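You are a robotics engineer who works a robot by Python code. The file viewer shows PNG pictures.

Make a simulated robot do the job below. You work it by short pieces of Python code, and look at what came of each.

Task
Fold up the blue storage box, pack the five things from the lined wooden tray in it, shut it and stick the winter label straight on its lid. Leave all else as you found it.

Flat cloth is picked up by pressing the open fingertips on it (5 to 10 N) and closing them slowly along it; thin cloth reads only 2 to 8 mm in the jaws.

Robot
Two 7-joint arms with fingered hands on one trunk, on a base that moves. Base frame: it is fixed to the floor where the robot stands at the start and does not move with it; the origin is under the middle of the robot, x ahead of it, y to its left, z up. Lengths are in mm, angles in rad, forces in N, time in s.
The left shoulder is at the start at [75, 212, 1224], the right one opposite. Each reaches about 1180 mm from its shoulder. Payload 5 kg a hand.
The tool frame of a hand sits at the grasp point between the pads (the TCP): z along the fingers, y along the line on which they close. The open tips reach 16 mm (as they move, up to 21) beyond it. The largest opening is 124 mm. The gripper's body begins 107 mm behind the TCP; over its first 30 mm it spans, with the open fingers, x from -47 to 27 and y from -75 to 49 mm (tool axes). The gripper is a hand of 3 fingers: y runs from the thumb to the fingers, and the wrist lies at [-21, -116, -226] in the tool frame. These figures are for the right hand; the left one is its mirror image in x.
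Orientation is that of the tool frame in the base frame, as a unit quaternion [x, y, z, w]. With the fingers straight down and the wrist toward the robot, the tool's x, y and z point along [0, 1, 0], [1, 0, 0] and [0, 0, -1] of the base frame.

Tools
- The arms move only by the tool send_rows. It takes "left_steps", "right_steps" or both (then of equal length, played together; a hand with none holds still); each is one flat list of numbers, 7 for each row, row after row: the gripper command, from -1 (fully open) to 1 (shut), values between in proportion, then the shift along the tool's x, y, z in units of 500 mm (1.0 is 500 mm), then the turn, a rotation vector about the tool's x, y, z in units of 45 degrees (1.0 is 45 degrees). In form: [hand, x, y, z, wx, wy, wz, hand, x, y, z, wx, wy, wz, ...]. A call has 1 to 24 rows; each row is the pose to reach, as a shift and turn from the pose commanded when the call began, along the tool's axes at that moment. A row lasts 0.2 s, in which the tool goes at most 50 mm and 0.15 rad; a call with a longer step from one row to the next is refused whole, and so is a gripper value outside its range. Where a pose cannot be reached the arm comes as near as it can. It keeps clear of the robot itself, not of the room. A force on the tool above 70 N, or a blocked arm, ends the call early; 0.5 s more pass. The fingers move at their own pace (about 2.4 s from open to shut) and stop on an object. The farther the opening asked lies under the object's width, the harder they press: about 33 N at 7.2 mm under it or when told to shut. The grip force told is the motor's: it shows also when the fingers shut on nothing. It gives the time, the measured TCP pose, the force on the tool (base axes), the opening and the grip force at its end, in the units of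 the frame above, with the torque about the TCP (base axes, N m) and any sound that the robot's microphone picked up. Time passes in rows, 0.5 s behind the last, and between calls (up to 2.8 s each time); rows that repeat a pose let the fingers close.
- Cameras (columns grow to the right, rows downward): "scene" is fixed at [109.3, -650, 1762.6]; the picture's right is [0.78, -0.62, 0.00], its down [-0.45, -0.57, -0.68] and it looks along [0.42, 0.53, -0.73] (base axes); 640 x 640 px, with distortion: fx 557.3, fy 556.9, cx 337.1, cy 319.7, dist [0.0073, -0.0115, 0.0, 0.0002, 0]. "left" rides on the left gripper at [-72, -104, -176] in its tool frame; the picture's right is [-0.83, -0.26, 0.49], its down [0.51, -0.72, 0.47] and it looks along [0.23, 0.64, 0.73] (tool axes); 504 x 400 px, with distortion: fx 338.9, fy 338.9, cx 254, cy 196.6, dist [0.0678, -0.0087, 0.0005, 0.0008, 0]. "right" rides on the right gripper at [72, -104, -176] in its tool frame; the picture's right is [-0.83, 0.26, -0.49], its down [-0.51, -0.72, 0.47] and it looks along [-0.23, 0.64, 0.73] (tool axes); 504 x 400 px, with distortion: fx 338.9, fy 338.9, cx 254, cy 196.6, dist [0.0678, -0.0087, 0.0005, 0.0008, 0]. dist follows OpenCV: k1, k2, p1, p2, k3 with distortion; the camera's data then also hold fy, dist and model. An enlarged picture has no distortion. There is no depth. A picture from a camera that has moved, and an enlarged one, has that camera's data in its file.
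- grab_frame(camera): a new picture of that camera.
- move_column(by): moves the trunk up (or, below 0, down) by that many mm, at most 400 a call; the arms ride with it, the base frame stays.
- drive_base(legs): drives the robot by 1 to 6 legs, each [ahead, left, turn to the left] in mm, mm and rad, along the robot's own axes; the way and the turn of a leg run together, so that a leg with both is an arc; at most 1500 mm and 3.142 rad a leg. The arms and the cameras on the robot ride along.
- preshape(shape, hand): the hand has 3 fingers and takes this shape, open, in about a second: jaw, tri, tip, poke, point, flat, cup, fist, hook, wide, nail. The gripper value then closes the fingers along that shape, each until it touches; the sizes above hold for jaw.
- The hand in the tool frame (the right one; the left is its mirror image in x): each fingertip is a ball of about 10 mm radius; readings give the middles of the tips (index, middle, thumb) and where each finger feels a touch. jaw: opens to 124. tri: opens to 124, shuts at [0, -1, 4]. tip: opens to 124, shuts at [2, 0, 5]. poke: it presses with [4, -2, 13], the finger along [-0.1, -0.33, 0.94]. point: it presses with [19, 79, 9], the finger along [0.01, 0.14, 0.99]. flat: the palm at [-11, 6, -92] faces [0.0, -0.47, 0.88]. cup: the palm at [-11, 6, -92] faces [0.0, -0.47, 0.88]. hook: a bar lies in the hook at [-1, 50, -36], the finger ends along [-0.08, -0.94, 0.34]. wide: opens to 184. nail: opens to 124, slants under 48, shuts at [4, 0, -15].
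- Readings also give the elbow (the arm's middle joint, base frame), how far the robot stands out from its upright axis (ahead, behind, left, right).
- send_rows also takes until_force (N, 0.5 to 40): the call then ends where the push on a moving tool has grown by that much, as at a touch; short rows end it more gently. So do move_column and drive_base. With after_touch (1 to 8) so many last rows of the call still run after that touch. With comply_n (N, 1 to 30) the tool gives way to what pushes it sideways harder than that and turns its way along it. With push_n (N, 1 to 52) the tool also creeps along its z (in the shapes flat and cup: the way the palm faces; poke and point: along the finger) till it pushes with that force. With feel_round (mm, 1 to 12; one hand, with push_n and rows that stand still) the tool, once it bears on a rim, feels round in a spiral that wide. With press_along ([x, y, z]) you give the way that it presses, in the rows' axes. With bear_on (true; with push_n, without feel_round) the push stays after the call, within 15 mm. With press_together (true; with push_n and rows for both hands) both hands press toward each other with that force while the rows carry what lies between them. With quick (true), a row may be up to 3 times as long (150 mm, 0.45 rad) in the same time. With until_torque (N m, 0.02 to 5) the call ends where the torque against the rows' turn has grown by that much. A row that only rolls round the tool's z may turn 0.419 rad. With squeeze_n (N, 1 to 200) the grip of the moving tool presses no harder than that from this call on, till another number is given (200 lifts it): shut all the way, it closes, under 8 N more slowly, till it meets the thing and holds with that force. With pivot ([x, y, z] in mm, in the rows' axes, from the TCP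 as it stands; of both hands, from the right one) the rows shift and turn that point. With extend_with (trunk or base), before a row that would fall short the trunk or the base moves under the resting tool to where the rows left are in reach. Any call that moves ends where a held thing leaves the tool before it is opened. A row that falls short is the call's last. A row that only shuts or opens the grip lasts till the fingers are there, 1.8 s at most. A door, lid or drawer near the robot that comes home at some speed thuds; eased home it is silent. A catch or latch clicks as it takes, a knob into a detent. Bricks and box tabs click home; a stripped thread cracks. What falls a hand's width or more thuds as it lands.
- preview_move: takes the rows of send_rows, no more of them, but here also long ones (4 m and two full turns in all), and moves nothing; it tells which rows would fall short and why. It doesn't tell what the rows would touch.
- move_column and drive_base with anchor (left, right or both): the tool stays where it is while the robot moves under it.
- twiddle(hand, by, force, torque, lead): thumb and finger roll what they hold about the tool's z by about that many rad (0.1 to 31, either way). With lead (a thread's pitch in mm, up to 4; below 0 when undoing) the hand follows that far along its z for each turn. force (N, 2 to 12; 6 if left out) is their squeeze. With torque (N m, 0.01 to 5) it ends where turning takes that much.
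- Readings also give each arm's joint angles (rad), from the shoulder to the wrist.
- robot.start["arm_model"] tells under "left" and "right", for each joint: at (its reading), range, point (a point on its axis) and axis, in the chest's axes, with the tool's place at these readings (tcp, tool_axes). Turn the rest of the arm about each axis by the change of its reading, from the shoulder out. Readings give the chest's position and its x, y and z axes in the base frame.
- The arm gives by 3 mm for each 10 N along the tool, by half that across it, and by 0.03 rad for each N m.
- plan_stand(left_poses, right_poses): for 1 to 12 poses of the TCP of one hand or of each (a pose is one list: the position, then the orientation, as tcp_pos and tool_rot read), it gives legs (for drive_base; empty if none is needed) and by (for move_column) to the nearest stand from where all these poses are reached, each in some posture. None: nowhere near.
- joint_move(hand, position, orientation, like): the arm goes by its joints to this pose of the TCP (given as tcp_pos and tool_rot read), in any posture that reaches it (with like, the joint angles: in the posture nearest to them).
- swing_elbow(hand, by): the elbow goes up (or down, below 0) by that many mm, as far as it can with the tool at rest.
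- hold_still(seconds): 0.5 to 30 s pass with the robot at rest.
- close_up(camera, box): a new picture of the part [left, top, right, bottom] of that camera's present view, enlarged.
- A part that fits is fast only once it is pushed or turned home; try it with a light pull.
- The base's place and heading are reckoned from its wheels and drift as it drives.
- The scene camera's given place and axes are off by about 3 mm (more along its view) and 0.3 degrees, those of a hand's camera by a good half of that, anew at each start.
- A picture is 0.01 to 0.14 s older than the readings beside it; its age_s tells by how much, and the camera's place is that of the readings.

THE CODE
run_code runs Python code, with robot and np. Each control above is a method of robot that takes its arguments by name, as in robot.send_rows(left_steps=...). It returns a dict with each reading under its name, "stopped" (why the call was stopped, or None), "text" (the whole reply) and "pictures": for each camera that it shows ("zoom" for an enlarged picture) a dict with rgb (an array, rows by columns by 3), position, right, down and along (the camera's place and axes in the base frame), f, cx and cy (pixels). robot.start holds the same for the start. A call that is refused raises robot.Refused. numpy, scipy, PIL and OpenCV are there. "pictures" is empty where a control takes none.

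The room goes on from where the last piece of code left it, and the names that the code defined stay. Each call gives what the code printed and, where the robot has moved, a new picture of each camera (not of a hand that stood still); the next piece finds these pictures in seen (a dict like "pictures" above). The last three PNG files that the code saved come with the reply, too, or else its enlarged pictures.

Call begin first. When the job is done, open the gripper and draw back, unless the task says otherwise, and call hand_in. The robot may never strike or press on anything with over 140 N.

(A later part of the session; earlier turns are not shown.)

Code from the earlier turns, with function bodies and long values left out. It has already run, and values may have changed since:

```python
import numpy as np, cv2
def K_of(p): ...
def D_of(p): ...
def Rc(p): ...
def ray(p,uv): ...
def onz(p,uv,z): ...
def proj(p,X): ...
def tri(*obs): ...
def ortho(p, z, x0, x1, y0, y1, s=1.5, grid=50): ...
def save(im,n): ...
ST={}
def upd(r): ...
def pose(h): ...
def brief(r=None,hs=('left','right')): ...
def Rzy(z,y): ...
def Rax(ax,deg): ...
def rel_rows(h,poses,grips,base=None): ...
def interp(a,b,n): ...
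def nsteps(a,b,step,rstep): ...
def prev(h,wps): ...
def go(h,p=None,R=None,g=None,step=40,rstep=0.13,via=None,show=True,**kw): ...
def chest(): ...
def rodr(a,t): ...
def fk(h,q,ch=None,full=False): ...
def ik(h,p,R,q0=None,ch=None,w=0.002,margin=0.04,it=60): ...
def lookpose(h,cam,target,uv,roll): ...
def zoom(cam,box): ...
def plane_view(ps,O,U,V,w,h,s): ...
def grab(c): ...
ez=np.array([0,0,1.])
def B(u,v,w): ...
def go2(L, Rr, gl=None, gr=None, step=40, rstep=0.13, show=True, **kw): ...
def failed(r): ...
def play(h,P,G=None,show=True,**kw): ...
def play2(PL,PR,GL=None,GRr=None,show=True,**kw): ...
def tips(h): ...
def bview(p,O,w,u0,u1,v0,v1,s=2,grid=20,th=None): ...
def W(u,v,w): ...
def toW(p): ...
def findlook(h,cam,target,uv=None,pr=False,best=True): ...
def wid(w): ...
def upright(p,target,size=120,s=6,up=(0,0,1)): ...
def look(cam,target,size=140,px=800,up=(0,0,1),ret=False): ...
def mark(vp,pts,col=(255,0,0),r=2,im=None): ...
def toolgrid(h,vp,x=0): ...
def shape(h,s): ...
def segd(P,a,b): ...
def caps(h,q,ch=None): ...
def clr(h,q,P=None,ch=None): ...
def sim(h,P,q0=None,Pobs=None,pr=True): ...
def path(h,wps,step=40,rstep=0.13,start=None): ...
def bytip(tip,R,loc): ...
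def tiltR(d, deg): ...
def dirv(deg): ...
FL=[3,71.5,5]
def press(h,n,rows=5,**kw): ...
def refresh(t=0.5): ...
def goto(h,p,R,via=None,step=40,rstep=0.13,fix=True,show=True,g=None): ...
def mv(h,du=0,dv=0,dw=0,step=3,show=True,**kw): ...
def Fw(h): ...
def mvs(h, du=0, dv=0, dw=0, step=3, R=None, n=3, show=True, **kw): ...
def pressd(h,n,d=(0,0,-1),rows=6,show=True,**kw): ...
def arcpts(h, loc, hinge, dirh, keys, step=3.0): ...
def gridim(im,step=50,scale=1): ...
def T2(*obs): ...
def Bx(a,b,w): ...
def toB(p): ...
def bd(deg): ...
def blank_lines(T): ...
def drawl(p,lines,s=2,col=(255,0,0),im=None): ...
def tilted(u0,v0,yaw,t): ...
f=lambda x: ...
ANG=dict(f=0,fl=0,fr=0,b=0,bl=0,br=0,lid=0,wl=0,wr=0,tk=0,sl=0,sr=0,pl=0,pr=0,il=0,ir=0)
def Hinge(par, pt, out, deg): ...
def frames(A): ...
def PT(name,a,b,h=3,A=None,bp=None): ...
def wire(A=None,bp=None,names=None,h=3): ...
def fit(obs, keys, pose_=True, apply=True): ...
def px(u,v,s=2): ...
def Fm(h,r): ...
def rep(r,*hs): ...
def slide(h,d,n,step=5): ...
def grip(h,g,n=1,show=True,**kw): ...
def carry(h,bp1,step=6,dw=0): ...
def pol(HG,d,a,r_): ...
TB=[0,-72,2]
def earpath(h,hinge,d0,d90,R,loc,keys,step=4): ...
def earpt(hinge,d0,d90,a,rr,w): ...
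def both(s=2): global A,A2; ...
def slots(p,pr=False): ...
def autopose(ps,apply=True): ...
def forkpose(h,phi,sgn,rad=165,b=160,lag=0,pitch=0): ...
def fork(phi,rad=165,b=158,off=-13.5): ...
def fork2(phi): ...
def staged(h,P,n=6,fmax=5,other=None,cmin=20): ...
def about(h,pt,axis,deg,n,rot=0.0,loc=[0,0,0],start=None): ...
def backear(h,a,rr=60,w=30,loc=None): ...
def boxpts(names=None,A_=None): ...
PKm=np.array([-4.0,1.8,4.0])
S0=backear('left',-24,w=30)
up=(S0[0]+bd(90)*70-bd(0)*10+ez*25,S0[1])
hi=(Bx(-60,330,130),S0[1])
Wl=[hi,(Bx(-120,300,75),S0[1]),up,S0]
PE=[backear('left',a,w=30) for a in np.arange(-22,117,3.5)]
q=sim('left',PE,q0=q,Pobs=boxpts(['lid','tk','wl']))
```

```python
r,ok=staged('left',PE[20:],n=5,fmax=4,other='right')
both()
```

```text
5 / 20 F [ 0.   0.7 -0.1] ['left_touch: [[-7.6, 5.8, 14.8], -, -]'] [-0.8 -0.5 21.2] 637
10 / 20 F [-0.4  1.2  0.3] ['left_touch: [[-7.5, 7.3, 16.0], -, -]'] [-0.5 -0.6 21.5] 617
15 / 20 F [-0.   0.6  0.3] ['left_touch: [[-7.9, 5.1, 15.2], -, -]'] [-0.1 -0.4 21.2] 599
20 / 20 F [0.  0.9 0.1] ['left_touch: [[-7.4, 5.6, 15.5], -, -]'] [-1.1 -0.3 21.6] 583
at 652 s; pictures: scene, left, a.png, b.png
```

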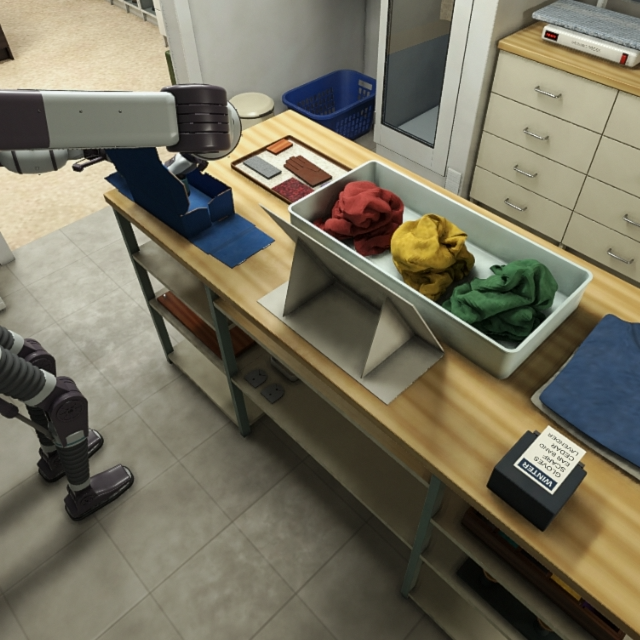

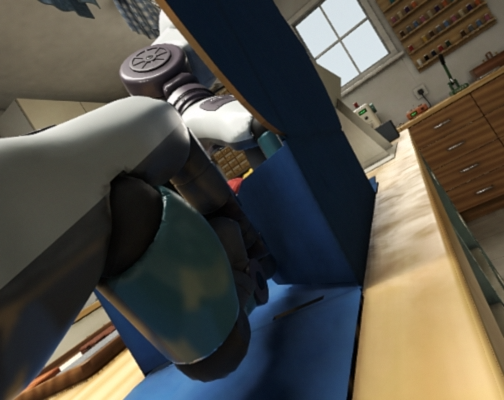

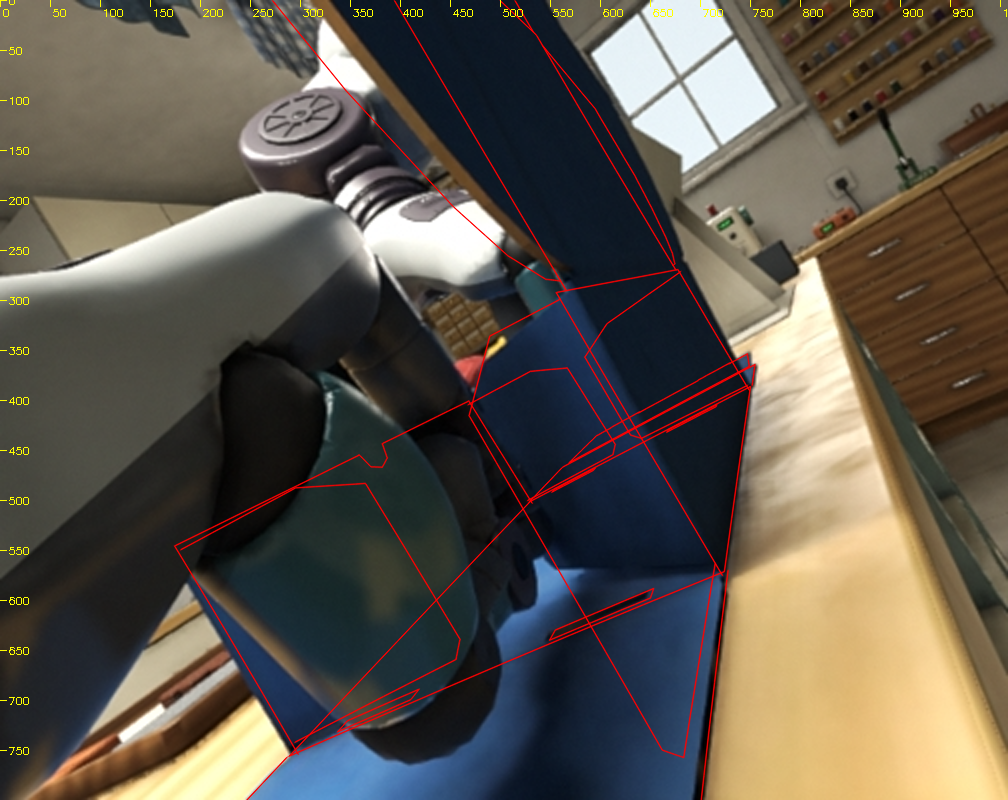

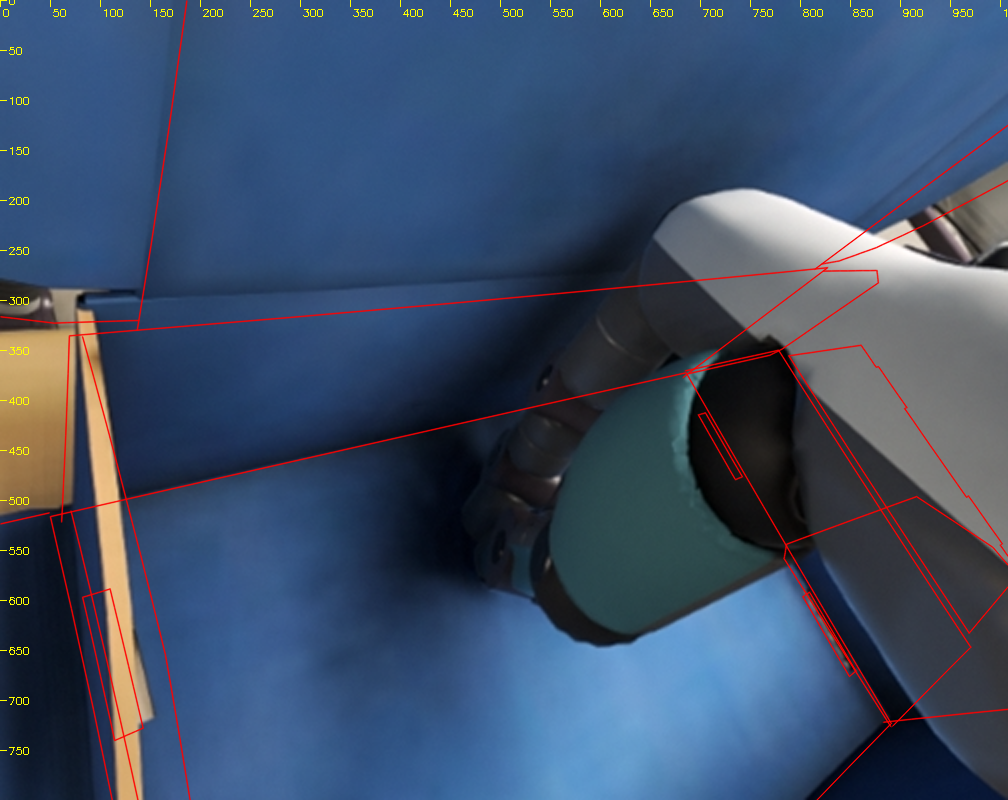

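```python
PB=[backear('left',a,w=30) for a in np.arange(112,50,-4)]
r,ok=staged('left',PB,n=8,fmax=4,other='right')
p,R=pose('left')
r=goto('left',p+bd(90)*40+ez*15,R,step=10)
ANG['bl']=90
both()
```

```text
8 / 16 F [ 0.2 -0.1  0.3] [] [-0.9 -0.1 21.4] 612
16 / 16 F [ 0.   0.3 -0.1] [] [-1.   0.1 21.3] 643
left tcp [-31.3 206.4  46.7] tips [[-34.3, 201.7, 45.2], [-32.3, 253.7, 79.5], [-51.3, 243.9, 74.7]] F [-0.1 -0.3  0.4] w 0.0 clr (683, 'hand')
at 659 s; pictures: scene, left, a.png, b.png
```

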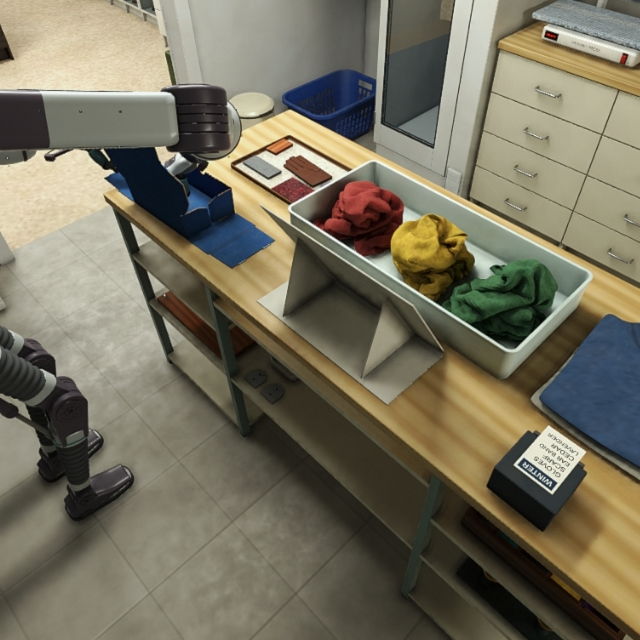

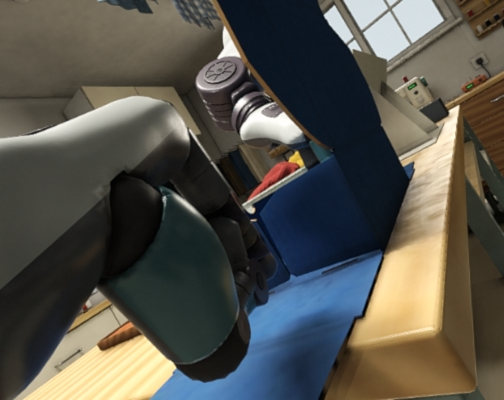

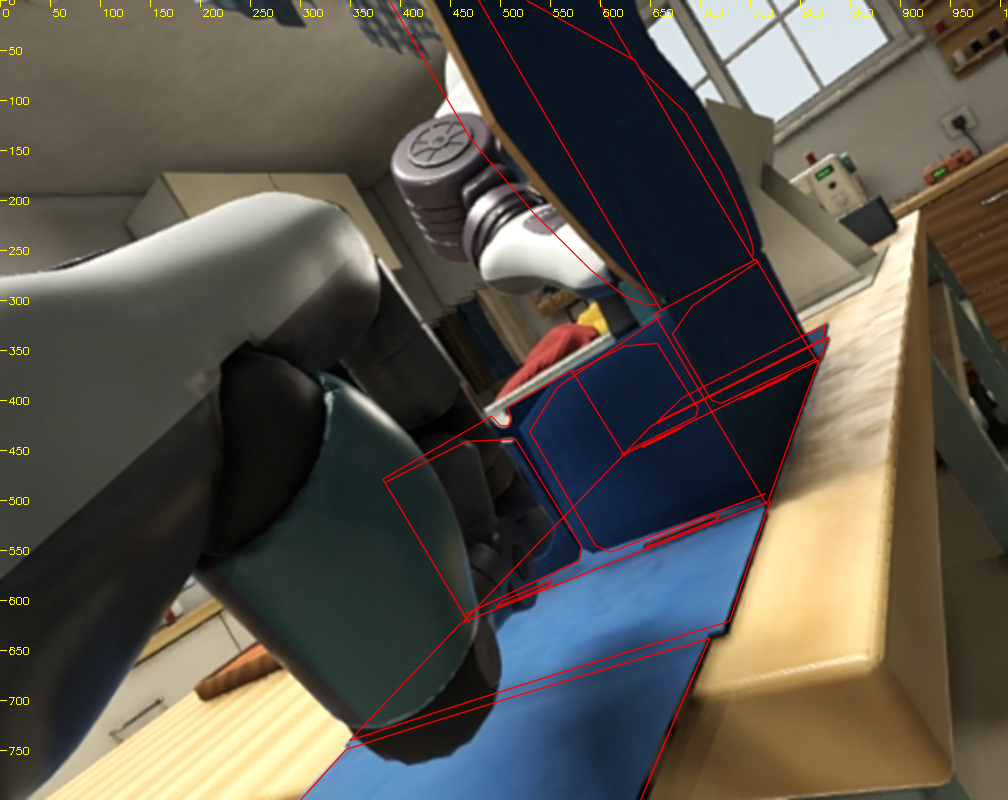

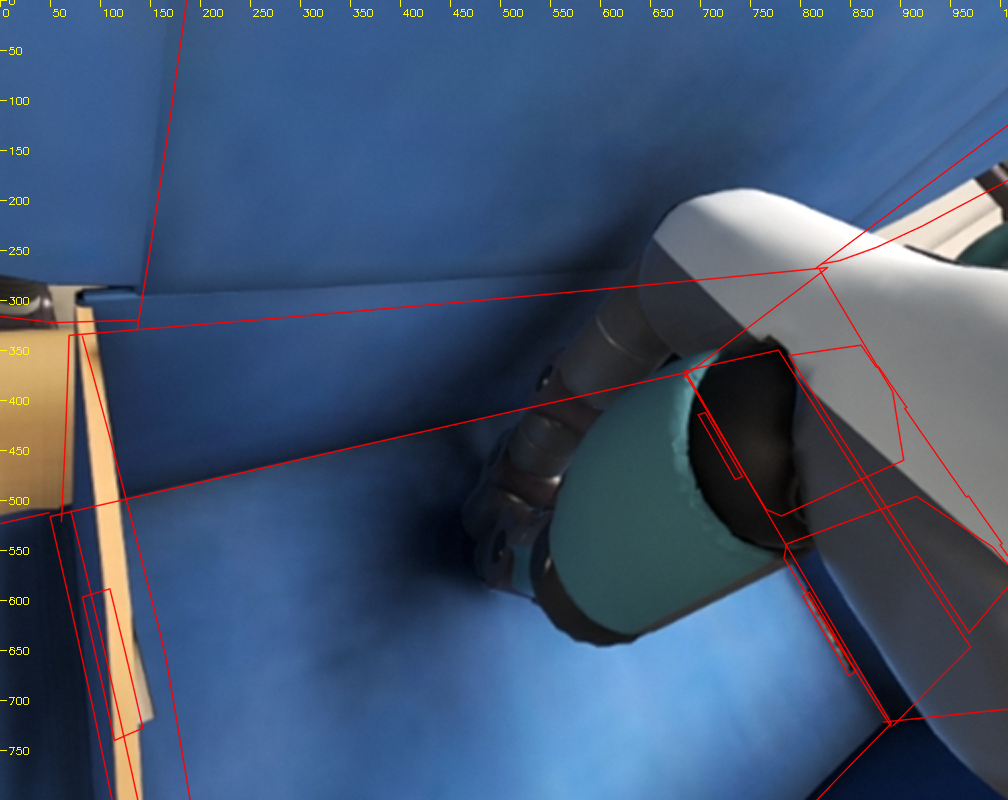

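```python
ANG['b']=86.5;ANG['bl']=87
p,R=pose('left')
Rv=tiltR(bd(-90),-10)
tgt=(Bx(30,150,150),Rv)
Wl=[(Bx(10,260,70),R),(Bx(30,250,150),tiltR(bd(-85),-30)),tgt]
q=sim('left',path('left',Wl),Pobs=boxpts(['lid','tk','wl','bl','b','fl','f']))
r=goto('left',*tgt,via=Wl[:2],step=30)
both()
```

```text
left err 0.0 0.0 clear (92, 'hand') q [ 0.94  0.84 -0.82  1.74  1.7  -1.18 -0.97] elbow [ 190.3  1172.19 1116.25]
left tcp [ 31.  149.3 150.3] tips [[26.7, 147.6, 146.9], [44.6, 162.6, 204.6], [23.5, 163.2, 198.7]] F [ 0.1  0.4 -0.2] w 0.0 clr (560, 'hand')
at 663 s; pictures: scene, left, a.png, b.png
```

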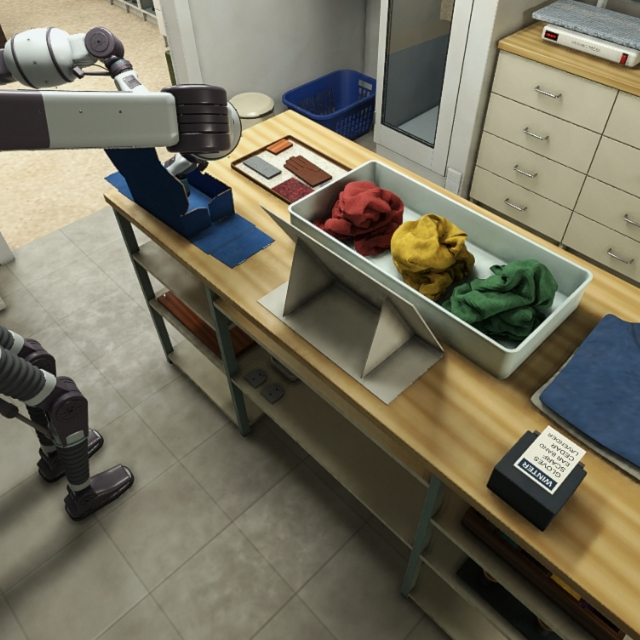

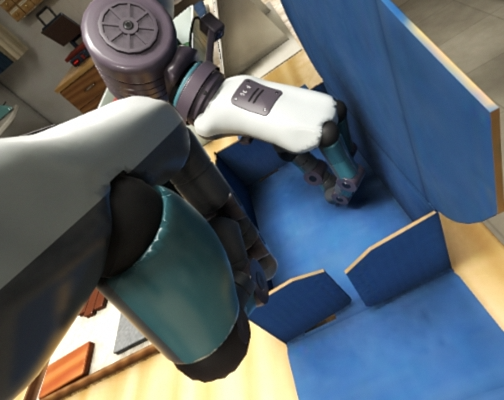

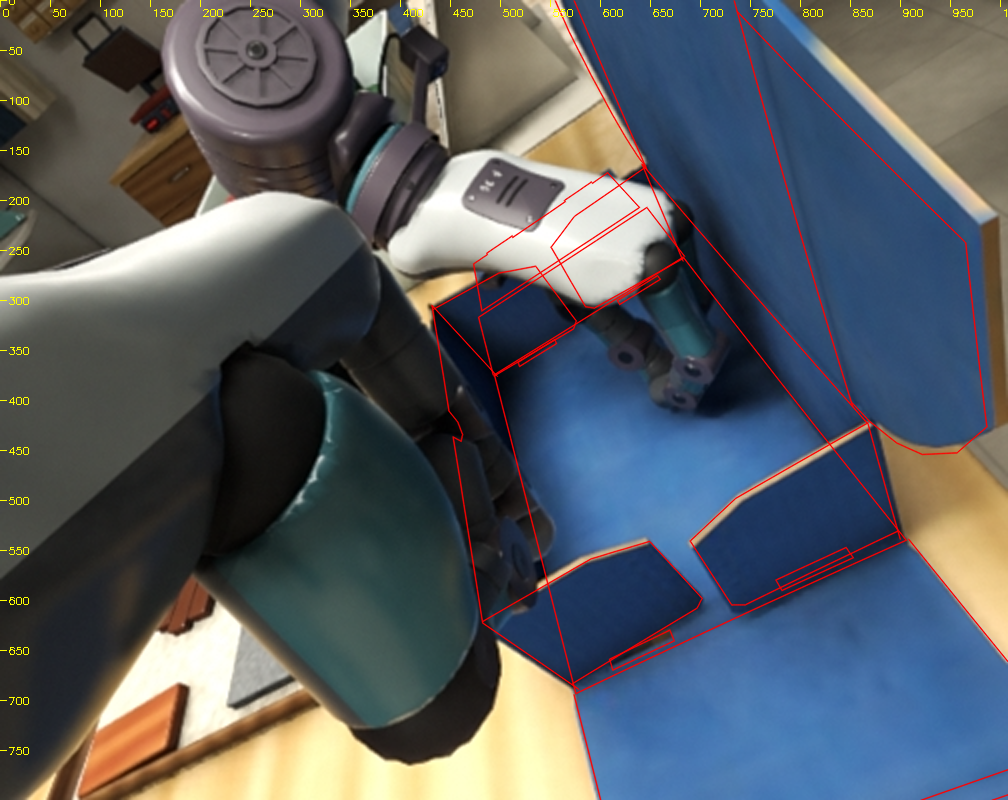

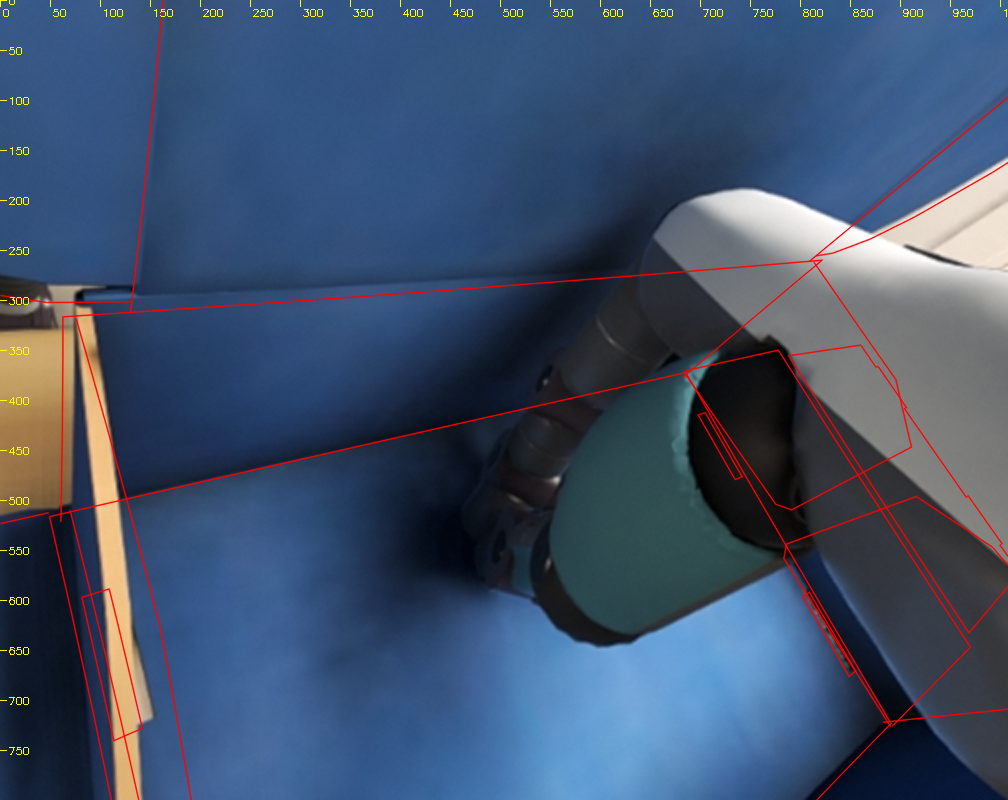

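```python
Rv=tiltR(bd(-90),-10)
Wl=[bytip(Bx(30,96,110),Rv,PKm),bytip(Bx(30,96,58),Rv,PKm)]
# clearance between the two arms
def armpts(h,q=None):
    q=ST[h+'_joint angles'] if q is None else q
    return caps(h,q)
def armclr(ql,qr):
    best=(999,)
    for n,a,b,r_ in caps('left',ql):
        P=np.linspace(a,b,12)
        for m,c,d,s_ in caps('right',qr):
            best=min(best,(round(segd(P,c,d)-r_-s_),n,m))
    return best
q=sim('left',path('left',Wl),Pobs=boxpts(['lid','tk','wl']))
print(armclr(q,ST['right_joint angles']))
r=goto('left',*Wl[1],via=Wl[:1],step=15)
P=path('left',[bytip(Bx(30,114,58),Rv,PKm)],step=2)
r,ok=staged('left',P,n=5,fmax=3,other='right')
rep(r,'left')
r=goto('left',*bytip(Bx(30,100,60),Rv,PKm),step=5)
r=goto('left',Bx(30,150,150),Rv,via=[bytip(Bx(30,100,120),Rv,PKm)],step=20)
ANG['fl']=89
both()
```

```text
left err 0.0 0.0 clear (50, 'cam') q [ 0.88  0.71 -0.87  1.63  1.6  -1.1  -1.02] elbow [ 204.39 1128.5  1070.21]
(61, 'hand', 'hand')
left tcp [33.1 97.1 61.8] tips [[28.9, 95.3, 58.3], [46.2, 110.1, 116.3], [25.2, 110.7, 110.2]] F [ 0.1 -0.2  0.1] w 0.0 clr (507, 'hand')
5 / 10 F [-0.1  0.1  0.1] [] [-1.   0.  21.1] 516
10 / 10 F [-0.3 -0.3 -0.1] [] [-1.3 -0.1 20.8] 526
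left tcp [ 33.9 116.9  61.3] tips [[29.6, 115.2, 57.8], [47.3, 129.9, 115.7], [26.2, 130.6, 109.8]] F [-0.3 -0.3 -0.1] w 0.0 clr (526, 'hand')
left tcp [ 34.3 103.4  63.4] tips [[30.0, 101.7, 60.0], [47.9, 116.8, 117.7], [26.8, 117.2, 111.8]] F [-0.   0.3 -0.5] w 0.0 clr (513, 'hand')
left tcp [ 29.3 151.1 150.4] tips [[24.9, 149.4, 147.0], [43.0, 164.2, 204.7], [21.9, 164.8, 198.9]] F [ 0.1 -0.4  0.4] w 0.0 clr (561, 'hand')
at 673 s; pictures: scene, a.png, b.png
```

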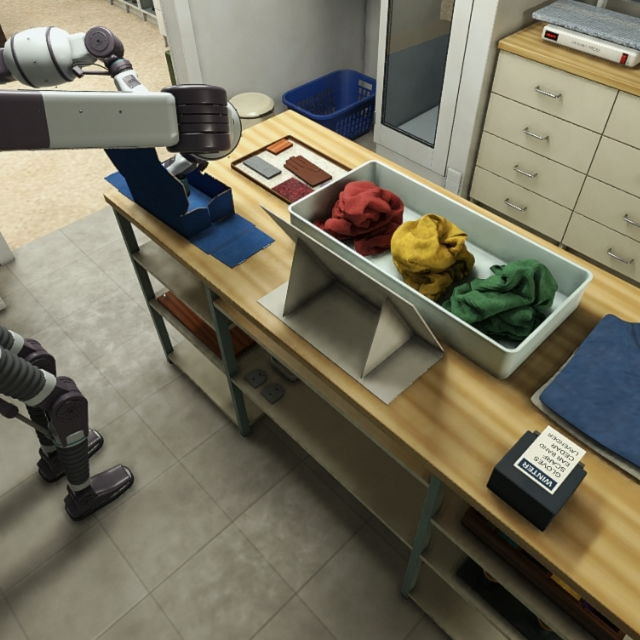

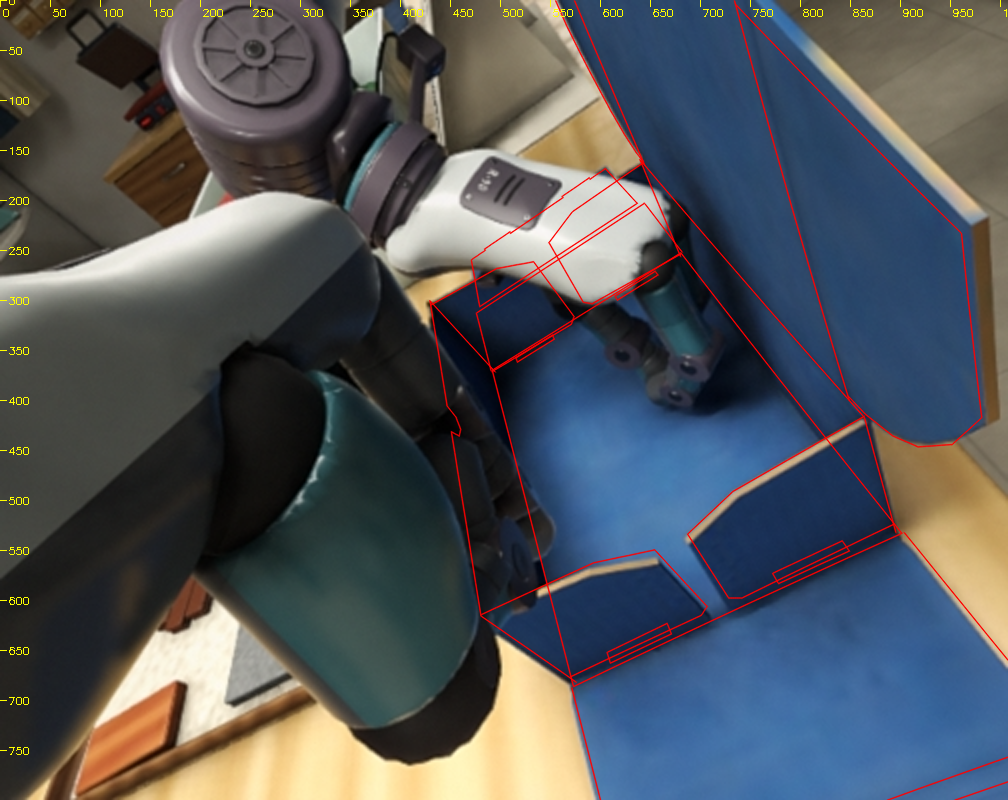

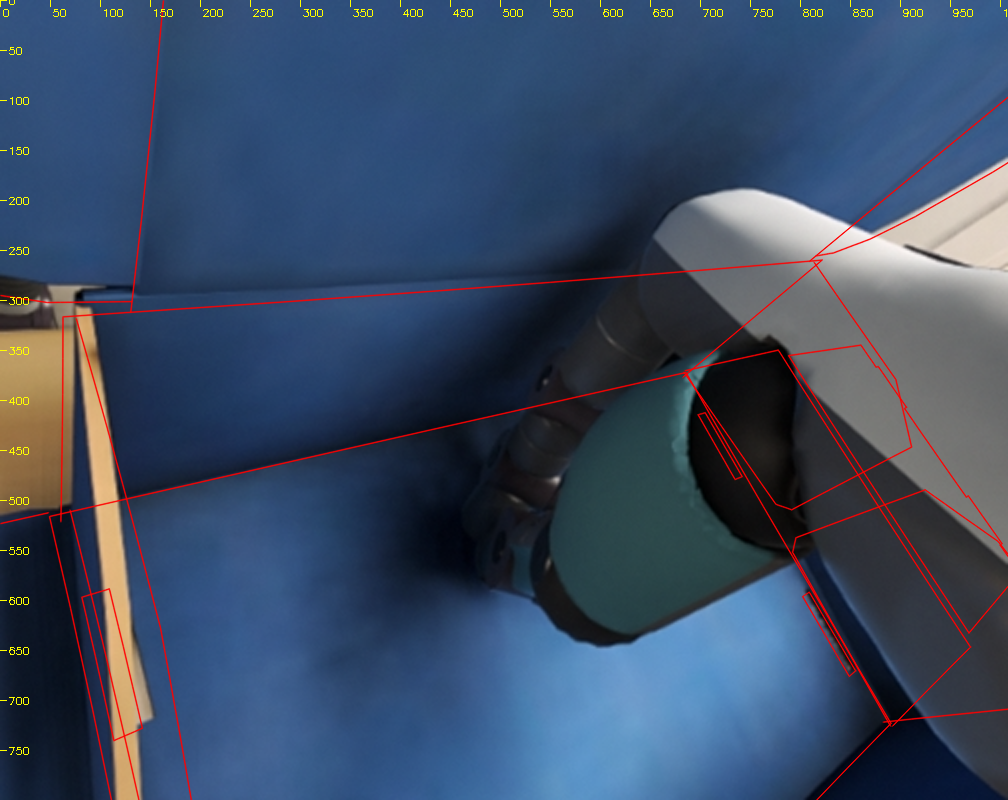

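```python
ANG['fl']=86.5
print([j['range'] for j in robot.start['arm_model']['left']['joints']] if 'joints' in robot.start['arm_model']['left'] else robot.start['arm_model']['left'].keys())
q0=np.array(ST['left_joint angles'])
for nm,yaw,ts,loc in (('yup',-90,(-100,-90,-80,-70,-60),FL),('yup thumb',-90,(-80,-70,-60,-50),TB)):
    for t in ts:
        p,R=bytip(Bx(0,270,-12),tiltR(bd(yaw),t),loc)
        q,e,a=ik('left',p,R,np.array([0.5,0.77,-0.72,1.56,2.5,-0.86,-1.85]));print(nm,t,round(e,1),round(a,3),q,fk('left',q,full=True)[2][3])
for t in (70,58,40,20,0):
    p,R=bytip(Bx(0,270,-12) if t>50 else Bx(0,140,45),tiltR(bd(90),t),FL)
    for s in ([0.5,0.77,-0.72,1.56,-0.5,0,0],[0.5,0.77,-0.72,1.56,0.5,0,0],[1,0.77,-1.2,1.56,-1.5,0.5,0]):
        q,e,a=ik('left',p,R,np.array(s));print('ydown',t,round(e,1),round(a,3),q,fk('left',q,full=True)[2][3])
```

```text
dict_keys(['at', 'range', 'point', 'axis', 'slides', 'tcp', 'tool_axes'])
yup -100 57.2 0.212 [ 0.62  0.38 -0.44  0.48  2.82 -1.97 -2.08] [172.61 995.42 953.75]
yup -90 43.0 0.153 [ 0.69  0.43 -0.61  0.42  2.82 -1.97 -2.17] [ 191.54 1016.8   973.77]
yup -80 27.1 0.09 [ 0.76  0.47 -0.77  0.36  2.82 -1.97 -2.23] [ 213.16 1029.98  993.69]
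yup -70 9.5 0.029 [ 0.84  0.48 -0.93  0.27  2.82 -1.97 -2.28] [ 237.2  1034.76 1012.72]
yup -60 0.0 0.0 [ 0.76  0.58 -0.72  0.53  2.57 -1.8  -2.18] [ 194.63 1075.24 1013.82]
yup thumb -80 0.2 0.0 [ 0.62  0.61 -0.56  0.91  2.82 -1.74 -1.98] [ 141.6  1087.42  996.42]
yup thumb -70 0.0 0.0 [ 0.61  0.69 -0.61  1.05  2.75 -1.58 -1.98] [ 125.4  1116.05 1013.74]
yup thumb -60 0.1 0.0 [ 0.61  0.76 -0.65  1.18  2.65 -1.42 -1.94] [ 115.38 1139.42 1032.23]
yup thumb -50 0.0 0.0 [ 0.63  0.82 -0.71  1.3   2.55 -1.28 -1.87] [ 112.23 1159.38 1052.69]
ydown 70 0.1 0.0 [ 0.69  1.03 -0.8   1.72 -1.55  1.14 -1.17] [  85.48 1220.58 1129.89]
ydown 70 0.0 0.0 [ 0.41  0.25  0.21  1.72  0.84 -1.96  1.68] [ 94.96 949.17 909.64]
ydown 70 0.0 0.0 [ 0.95  1.12 -1.16  1.72 -1.42  0.98 -1.18] [ 109.78 1241.05 1186.78]
ydown 58 0.0 0.0 [ 0.91  1.05 -1.05  1.8  -1.73  1.16 -0.93] [ 122.74 1226.71 1162.19]
ydown 58 0.0 0.0 [ 0.41  0.3   0.07  1.8   0.71 -1.96  1.78] [ 94.55 965.78 915.12]
ydown 58 0.0 0.0 [ 1.1   1.09 -1.31  1.8  -1.66  1.06 -0.92] [ 140.27 1237.01 1201.41]
ydown 40 0.1 0.0 [ 1.47  0.79 -1.64  1.91 -1.87  1.32 -0.37] [ 294.68 1160.47 1239.75]
ydown 40 26.8 0.124 [ 0.44 -0.36  0.12  1.93 -0.36 -1.97  1.38] [142.57 660.41 925.99]
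ydown 40 0.0 0.0 [ 1.39  0.79 -1.54  1.91 -1.9   1.38 -0.39] [ 285.67 1159.7  1216.54]
ydown 20 0.2 0.0 [ 1.76  0.51 -2.04  1.82 -1.78  1.4  -0.16] [ 394.54 1065.   1326.24]
ydown 20 16.0 0.075 [ 0.44 -0.36 -0.06  1.84 -0.71 -1.97  1.41] [142.48 654.2  928.15]
ydown 20 0.3 0.0 [ 1.5   0.58 -1.7   1.82 -1.96  1.65 -0.23] [ 359.71 1087.48 1230.45]
ydown 0 7.8 0.038 [ 0.45 -0.36 -0.2   1.68 -1.03 -1.97  1.48] [144.69 649.76 930.57]
ydown 0 7.8 0.038 [ 0.45 -0.36 -0.2   1.68 -1.03 -1.97  1.48] [144.69 649.76 930.57]
ydown 0 0.1 0.0 [ 1.54  0.37 -1.85  1.66 -1.95  1.87 -0.15] [ 412.48  998.99 1231.29]
at 673 s; pictures: none, as the robot has not moved
```

```python
p,R=pose('right')
Rh=tiltR(bd(135),0)
Wh=[(p+ez*14,Rh),(Bx(-4,-58,32),Rh),(Bx(-4,-58,26),Rh)]
q=sim('right',path('right',Wh))
r=goto('right',*Wh[-1],via=Wh[:-1],step=10)
r=pressd('right',22,bear_on=True,rows=8)
# left: move out and change to jaw
r=goto('left',Bx(0,330,170),tiltR(bd(-90),-40),step=35)
r=shape('left','jaw')
JAW={}
for o in (124,100,80,65,50,40,30,20,10,0):
    r=grip('left',wid(o),n=3,show=False);p,R=pose('left');JAW[o]=(tips('left')-p)@R
    print(o,round(wid(o),3),ST['left_grip_width'],JAW[o].round(1).tolist())
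r=grip('left',wid(56),n=6)
both()
```

```text
right err 0.1 0.0 clear (104, 'fore2') q [ 1.63  0.51 -2.    1.43  2.23 -1.08 -1.8 ] elbow [ 487.82  234.94 1272.59]
right tcp [ -3.5 -57.   23.8] tips [[-10.4, -58.4, 20.1], [5.4, -44.9, 20.1], [2.3, -60.2, 20.8]] F [-0.3  0.2  0.6] w 0.0 clr (103, 'fore2')
right tcp [ -3.5 -56.8  17.9] tips [[-10.8, -59.4, 14.2], [5.4, -44.7, 14.1], [2.3, -60.1, 14.9]] F [-1.4 -2.  17.3] w 0.0 clr (99, 'fore2')
left tcp [  0.9 330.2 168.3] tips [[-3.4, 327.0, 166.2], [14.7, 368.6, 208.8], [-6.4, 366.2, 203.5]] F [0.4 0.2 0. ] w 0.0 clr (788, 'hand')
124 -1.0 117.0 [[-9.0, 70.7, 3.5], [16.1, 72.3, 5.3], [0.1, -71.6, 1.8]]
100 -0.613 99.8 [[-9.3, 58.3, 4.8], [16.1, 60.6, 4.5], [-0.2, -61.7, 2.5]]
80 -0.29 79.6 [[-8.2, 50.1, 5.0], [17.0, 50.2, 5.4], [0.4, -49.8, 3.0]]
65 -0.048 65.3 [[-8.3, 42.1, 4.9], [16.6, 41.8, 5.2], [0.6, -43.3, 3.7]]
50 0.194 50.4 [[-8.2, 33.3, 4.6], [16.3, 35.1, 5.9], [-0.2, -36.2, 3.0]]
40 0.355 38.5 [[-9.0, 28.9, 5.6], [15.7, 29.0, 5.2], [-0.2, -30.4, 4.1]]
30 0.516 29.8 [[-7.9, 23.4, 5.4], [15.3, 23.5, 5.4], [-0.1, -25.2, 4.1]]
20 0.677 18.0 [[-7.4, 19.7, 5.1], [15.0, 18.9, 4.6], [0.1, -20.3, 4.5]]
10 0.839 9.3 [[-8.7, 15.0, 5.0], [14.8, 14.9, 4.3], [0.8, -15.6, 3.6]]
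0 1.0 0.0 [[-5.4, 7.2, 4.7], [15.8, 3.9, 3.5], [1.3, -4.4, 2.2]]
left tcp [  1.2 330.  168.5] tips [[-7.3, 297.3, 188.7], [17.6, 298.2, 188.8], [0.3, 357.7, 140.7]] F [-0.3  0.1 -0.1] w 55.2 clr (788, 'hand')
  gf 0.1
at 697 s; pictures: scene, right, left, a.png, b.png
```

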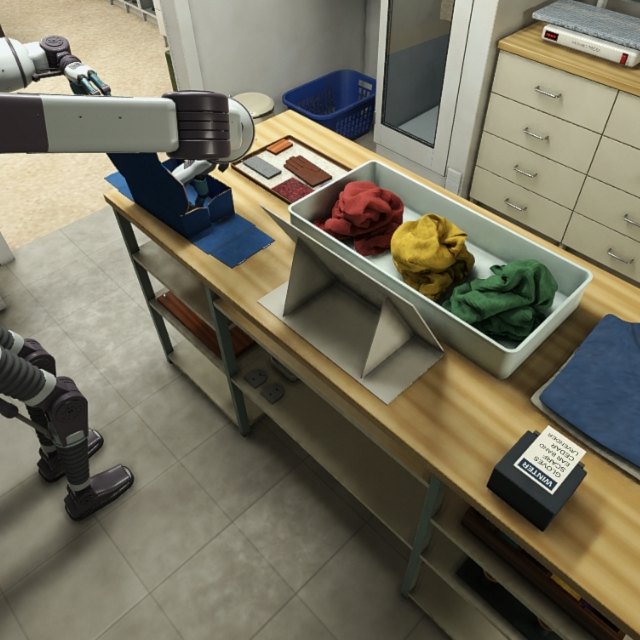

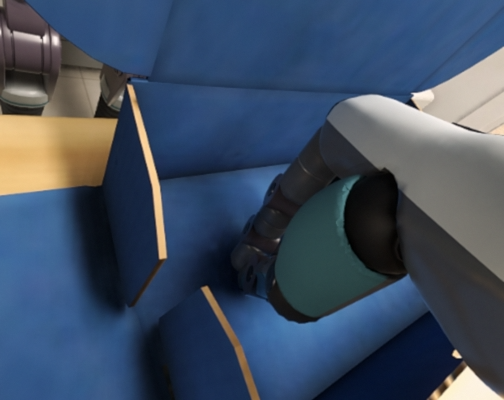

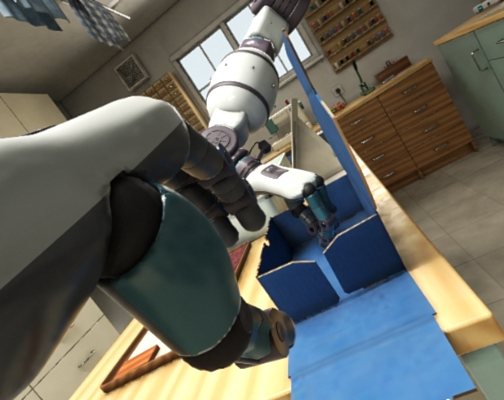

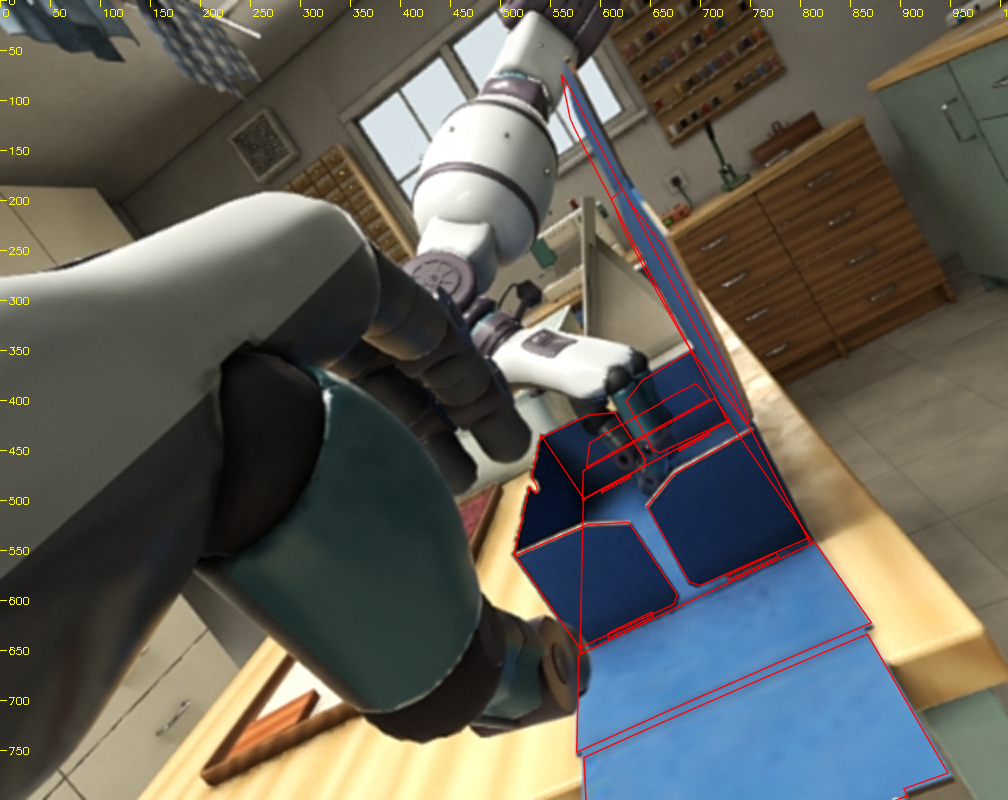

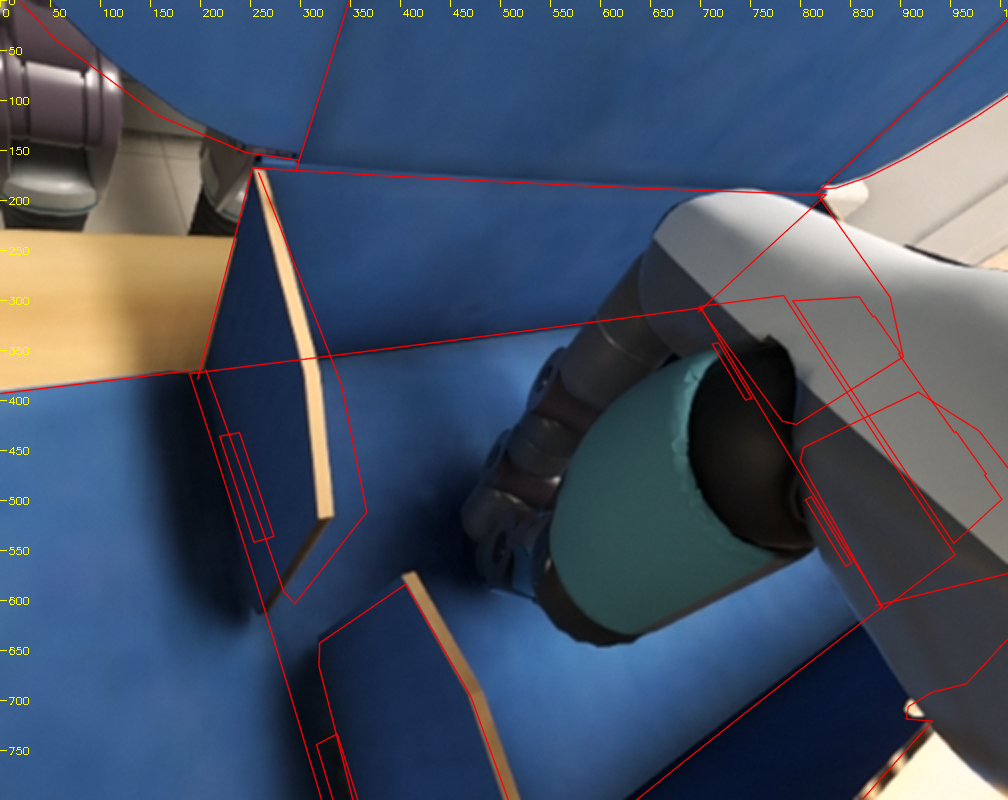

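```python
ANG['br']=84;ANG['fr']=94
print('right vs lid',clr('right',ST['right_joint angles'],boxpts(['lid','tk','wl','wr'])))
def TH_(o): return np.array([0,-(o/2+10.5),3.3])
def FG_(o,h='left'): return np.array([4 if h=='left' else -4,o/2+9.5,5.0])
def sideup(h,th,rad=143,o=56,t0=-68,t1=-25,yaw=90,a0=0):
    s=1 if h=='left' else -1
    t=np.interp(th,[0,100],[t0,t1]);f=np.radians(th)
    return bytip(Bx(a0,s*(127+rad*np.cos(f)),1.5+rad*np.sin(f)),tiltR(bd(-s*yaw),t),TH_(o))
S0=sideup('left',-9)
print(toB(S0[0]))
pre=(S0[0]+bd(90)*55,S0[1])
Wl=[(Bx(0,370,110),tiltR(bd(-90),-55)),pre]
q=sim('left',path('left',Wl+[S0]))
PS=[sideup('left',t) for t in np.arange(-7,106,2.5)]
for i in range(0,len(PS),5):
    q,e,a=ik('left',*PS[i],q);print(i,toB(PS[i][0]).round(0),round(e,1),q,armclr(q,ST['right_joint angles']),clr('left',q,boxpts(['lid','tk','wl'])))
print(prev('left',Wl+[S0]+PS[::4]))
r=goto('left',*Wl[-1],via=Wl[:-1],step=30)
both()
```

```text
right vs lid (41, 'hand')
[  0.   256.88  16.06]
left err 0.1 0.0 clear (758, 'hand') q [ 0.59  0.59 -0.44  0.92  2.55 -1.68 -1.95] elbow [ 135.57 1078.56  989.04]
0 [  0. 258.  21.] 0.0 [ 0.58  0.59 -0.44  0.93  2.55 -1.68 -1.95] (293, 'upper', 'upper') (164, 'hand')
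5 [  0. 256.  52.] 0.0 [ 0.55  0.65 -0.43  1.07  2.55 -1.59 -1.88] (293, 'upper', 'upper') (150, 'hand')
10 [  0. 247.  81.] 0.0 [ 0.53  0.71 -0.43  1.23  2.51 -1.47 -1.81] (293, 'upper', 'upper') (132, 'hand')
15 [  0. 231. 107.] 0.0 [ 0.53  0.77 -0.45  1.37  2.46 -1.36 -1.72] (281, 'hand', 'hand') (114, 'hand')
20 [  0. 209. 130.] 0.0 [ 0.56  0.81 -0.48  1.49  2.39 -1.26 -1.63] (259, 'hand', 'hand') (94, 'hand')
25 [ -0. 183. 149.] 0.0 [ 0.6   0.84 -0.53  1.59  2.31 -1.17 -1.52] (234, 'hand', 'hand') (78, 'hand')
30 [ -0. 153. 161.] 0.0 [ 0.66  0.85 -0.6   1.67  2.2  -1.09 -1.4 ] (206, 'hand', 'hand') (72, 'hand')
35 [  0. 120. 166.] 0.0 [ 0.74  0.84 -0.68  1.73  2.08 -1.03 -1.27] (176, 'hand', 'hand') (71, 'hand')
40 [  0.  87. 165.] 0.0 [ 0.82  0.82 -0.77  1.77  1.95 -0.99 -1.13] (142, 'hand', 'hand') (64, 'hand')
45 [  0.  55. 159.] 0.0 [ 0.87  0.78 -0.84  1.79  1.85 -0.97 -1.03] (109, 'hand', 'hand') (58, 'cam')
every row is in reach
left fingertips at the last pose, as now bent (base frame): [[573.0, 688.0, 972.0], [597.0, 693.0, 972.0], [570.0, 759.0, 940.0]]
left tcp [  1.5 309.9  16.3] tips [[-7.0, 290.4, 49.4], [17.7, 290.9, 50.3], [0.7, 321.3, -21.3]] F [ 0.1 -0.3 -0.4] w 55.2 clr (812, 'hand')
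at 700 s; pictures: scene, left, a.png, b.png
```

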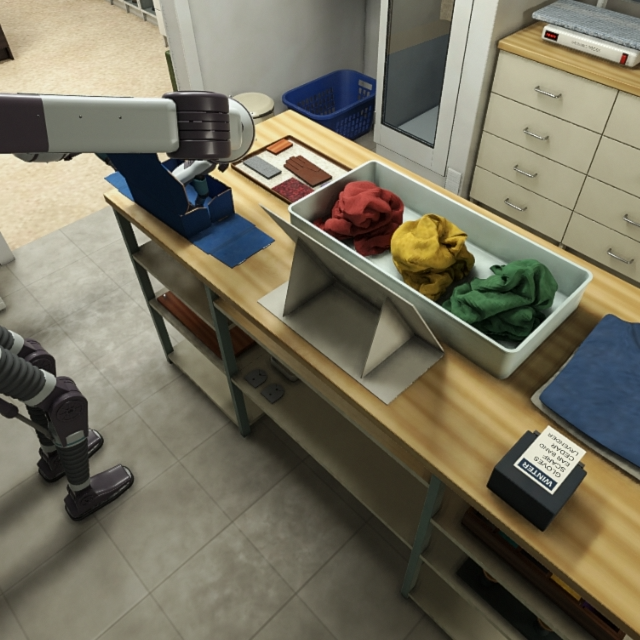

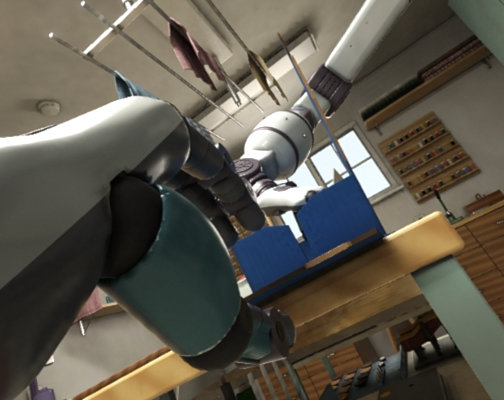

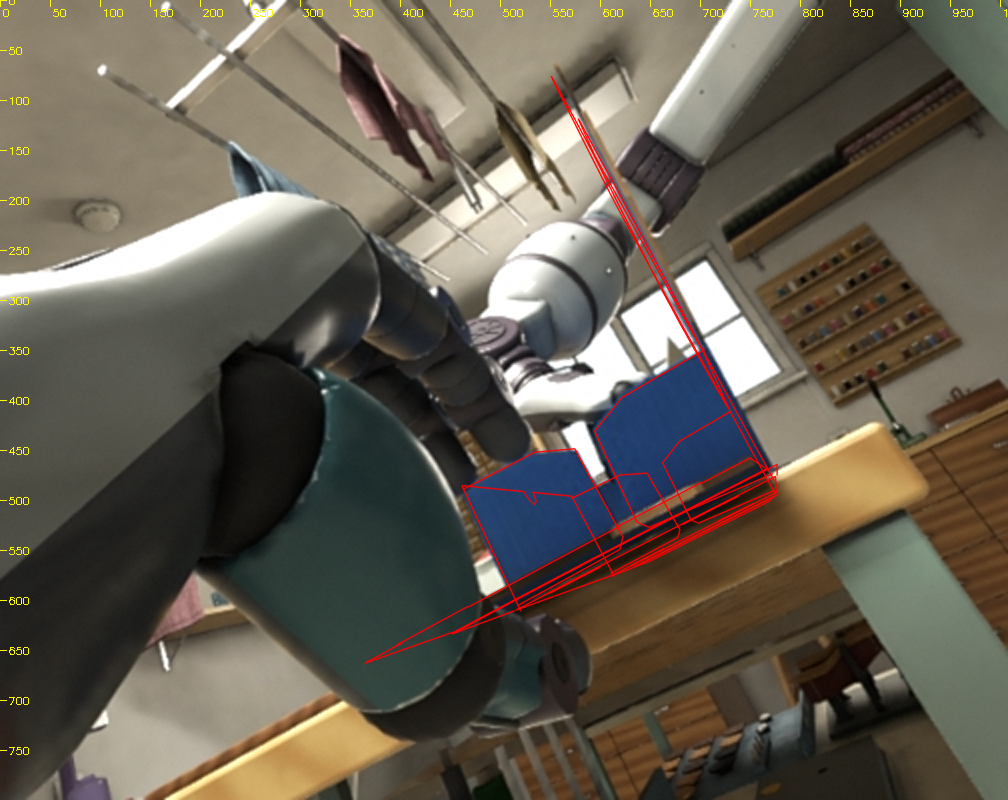

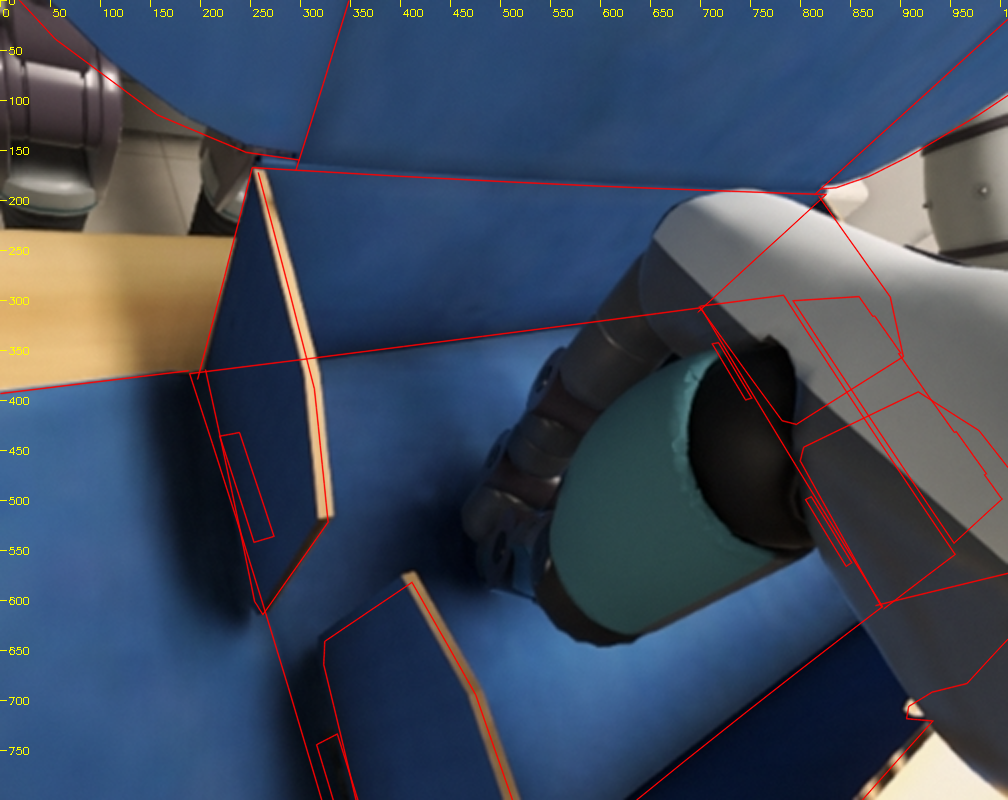

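```python
r=goto('left',*S0,step=8)
r,ok=staged('left',PS[:24],n=6,fmax=4,other='right')
ANG['sl']=48;ANG['pl']=7;ANG['il']=7
both()
```

```text
left tcp [  0.6 257.2  17. ] tips [[-7.8, 237.9, 50.3], [16.9, 238.4, 51.1], [-0.5, 268.3, -20.6]] F [ 0.3  0.2 -0. ] w 55.2 clr (758, 'hand')
6 / 24 F [-0.2  0.1 -0.4] ['left_touch: [-, -, [0.9, -29.1, 1.4]]'] [-2.  -0.8 22.8] 754
12 / 24 F [-0.4  0.  -1.2] ['left_touch: [-, -, [-0.2, -27.9, 3.6]]'] [-2.4 -0.7 22.8] 730
18 / 24 F [ 0.3  0.4 -0.8] ['left_touch: [-, -, [-0.3, -28.8, 5.0]]'] [-2.1 -0.7 22.6] 702
24 / 24 F [-0.2  0.5 -1. ] ['left_touch: [-, -, [0.1, -30.5, 6.7]]'] [-1.5 -1.  22.7] 662
at 710 s; pictures: scene, left, a.png, b.png
```

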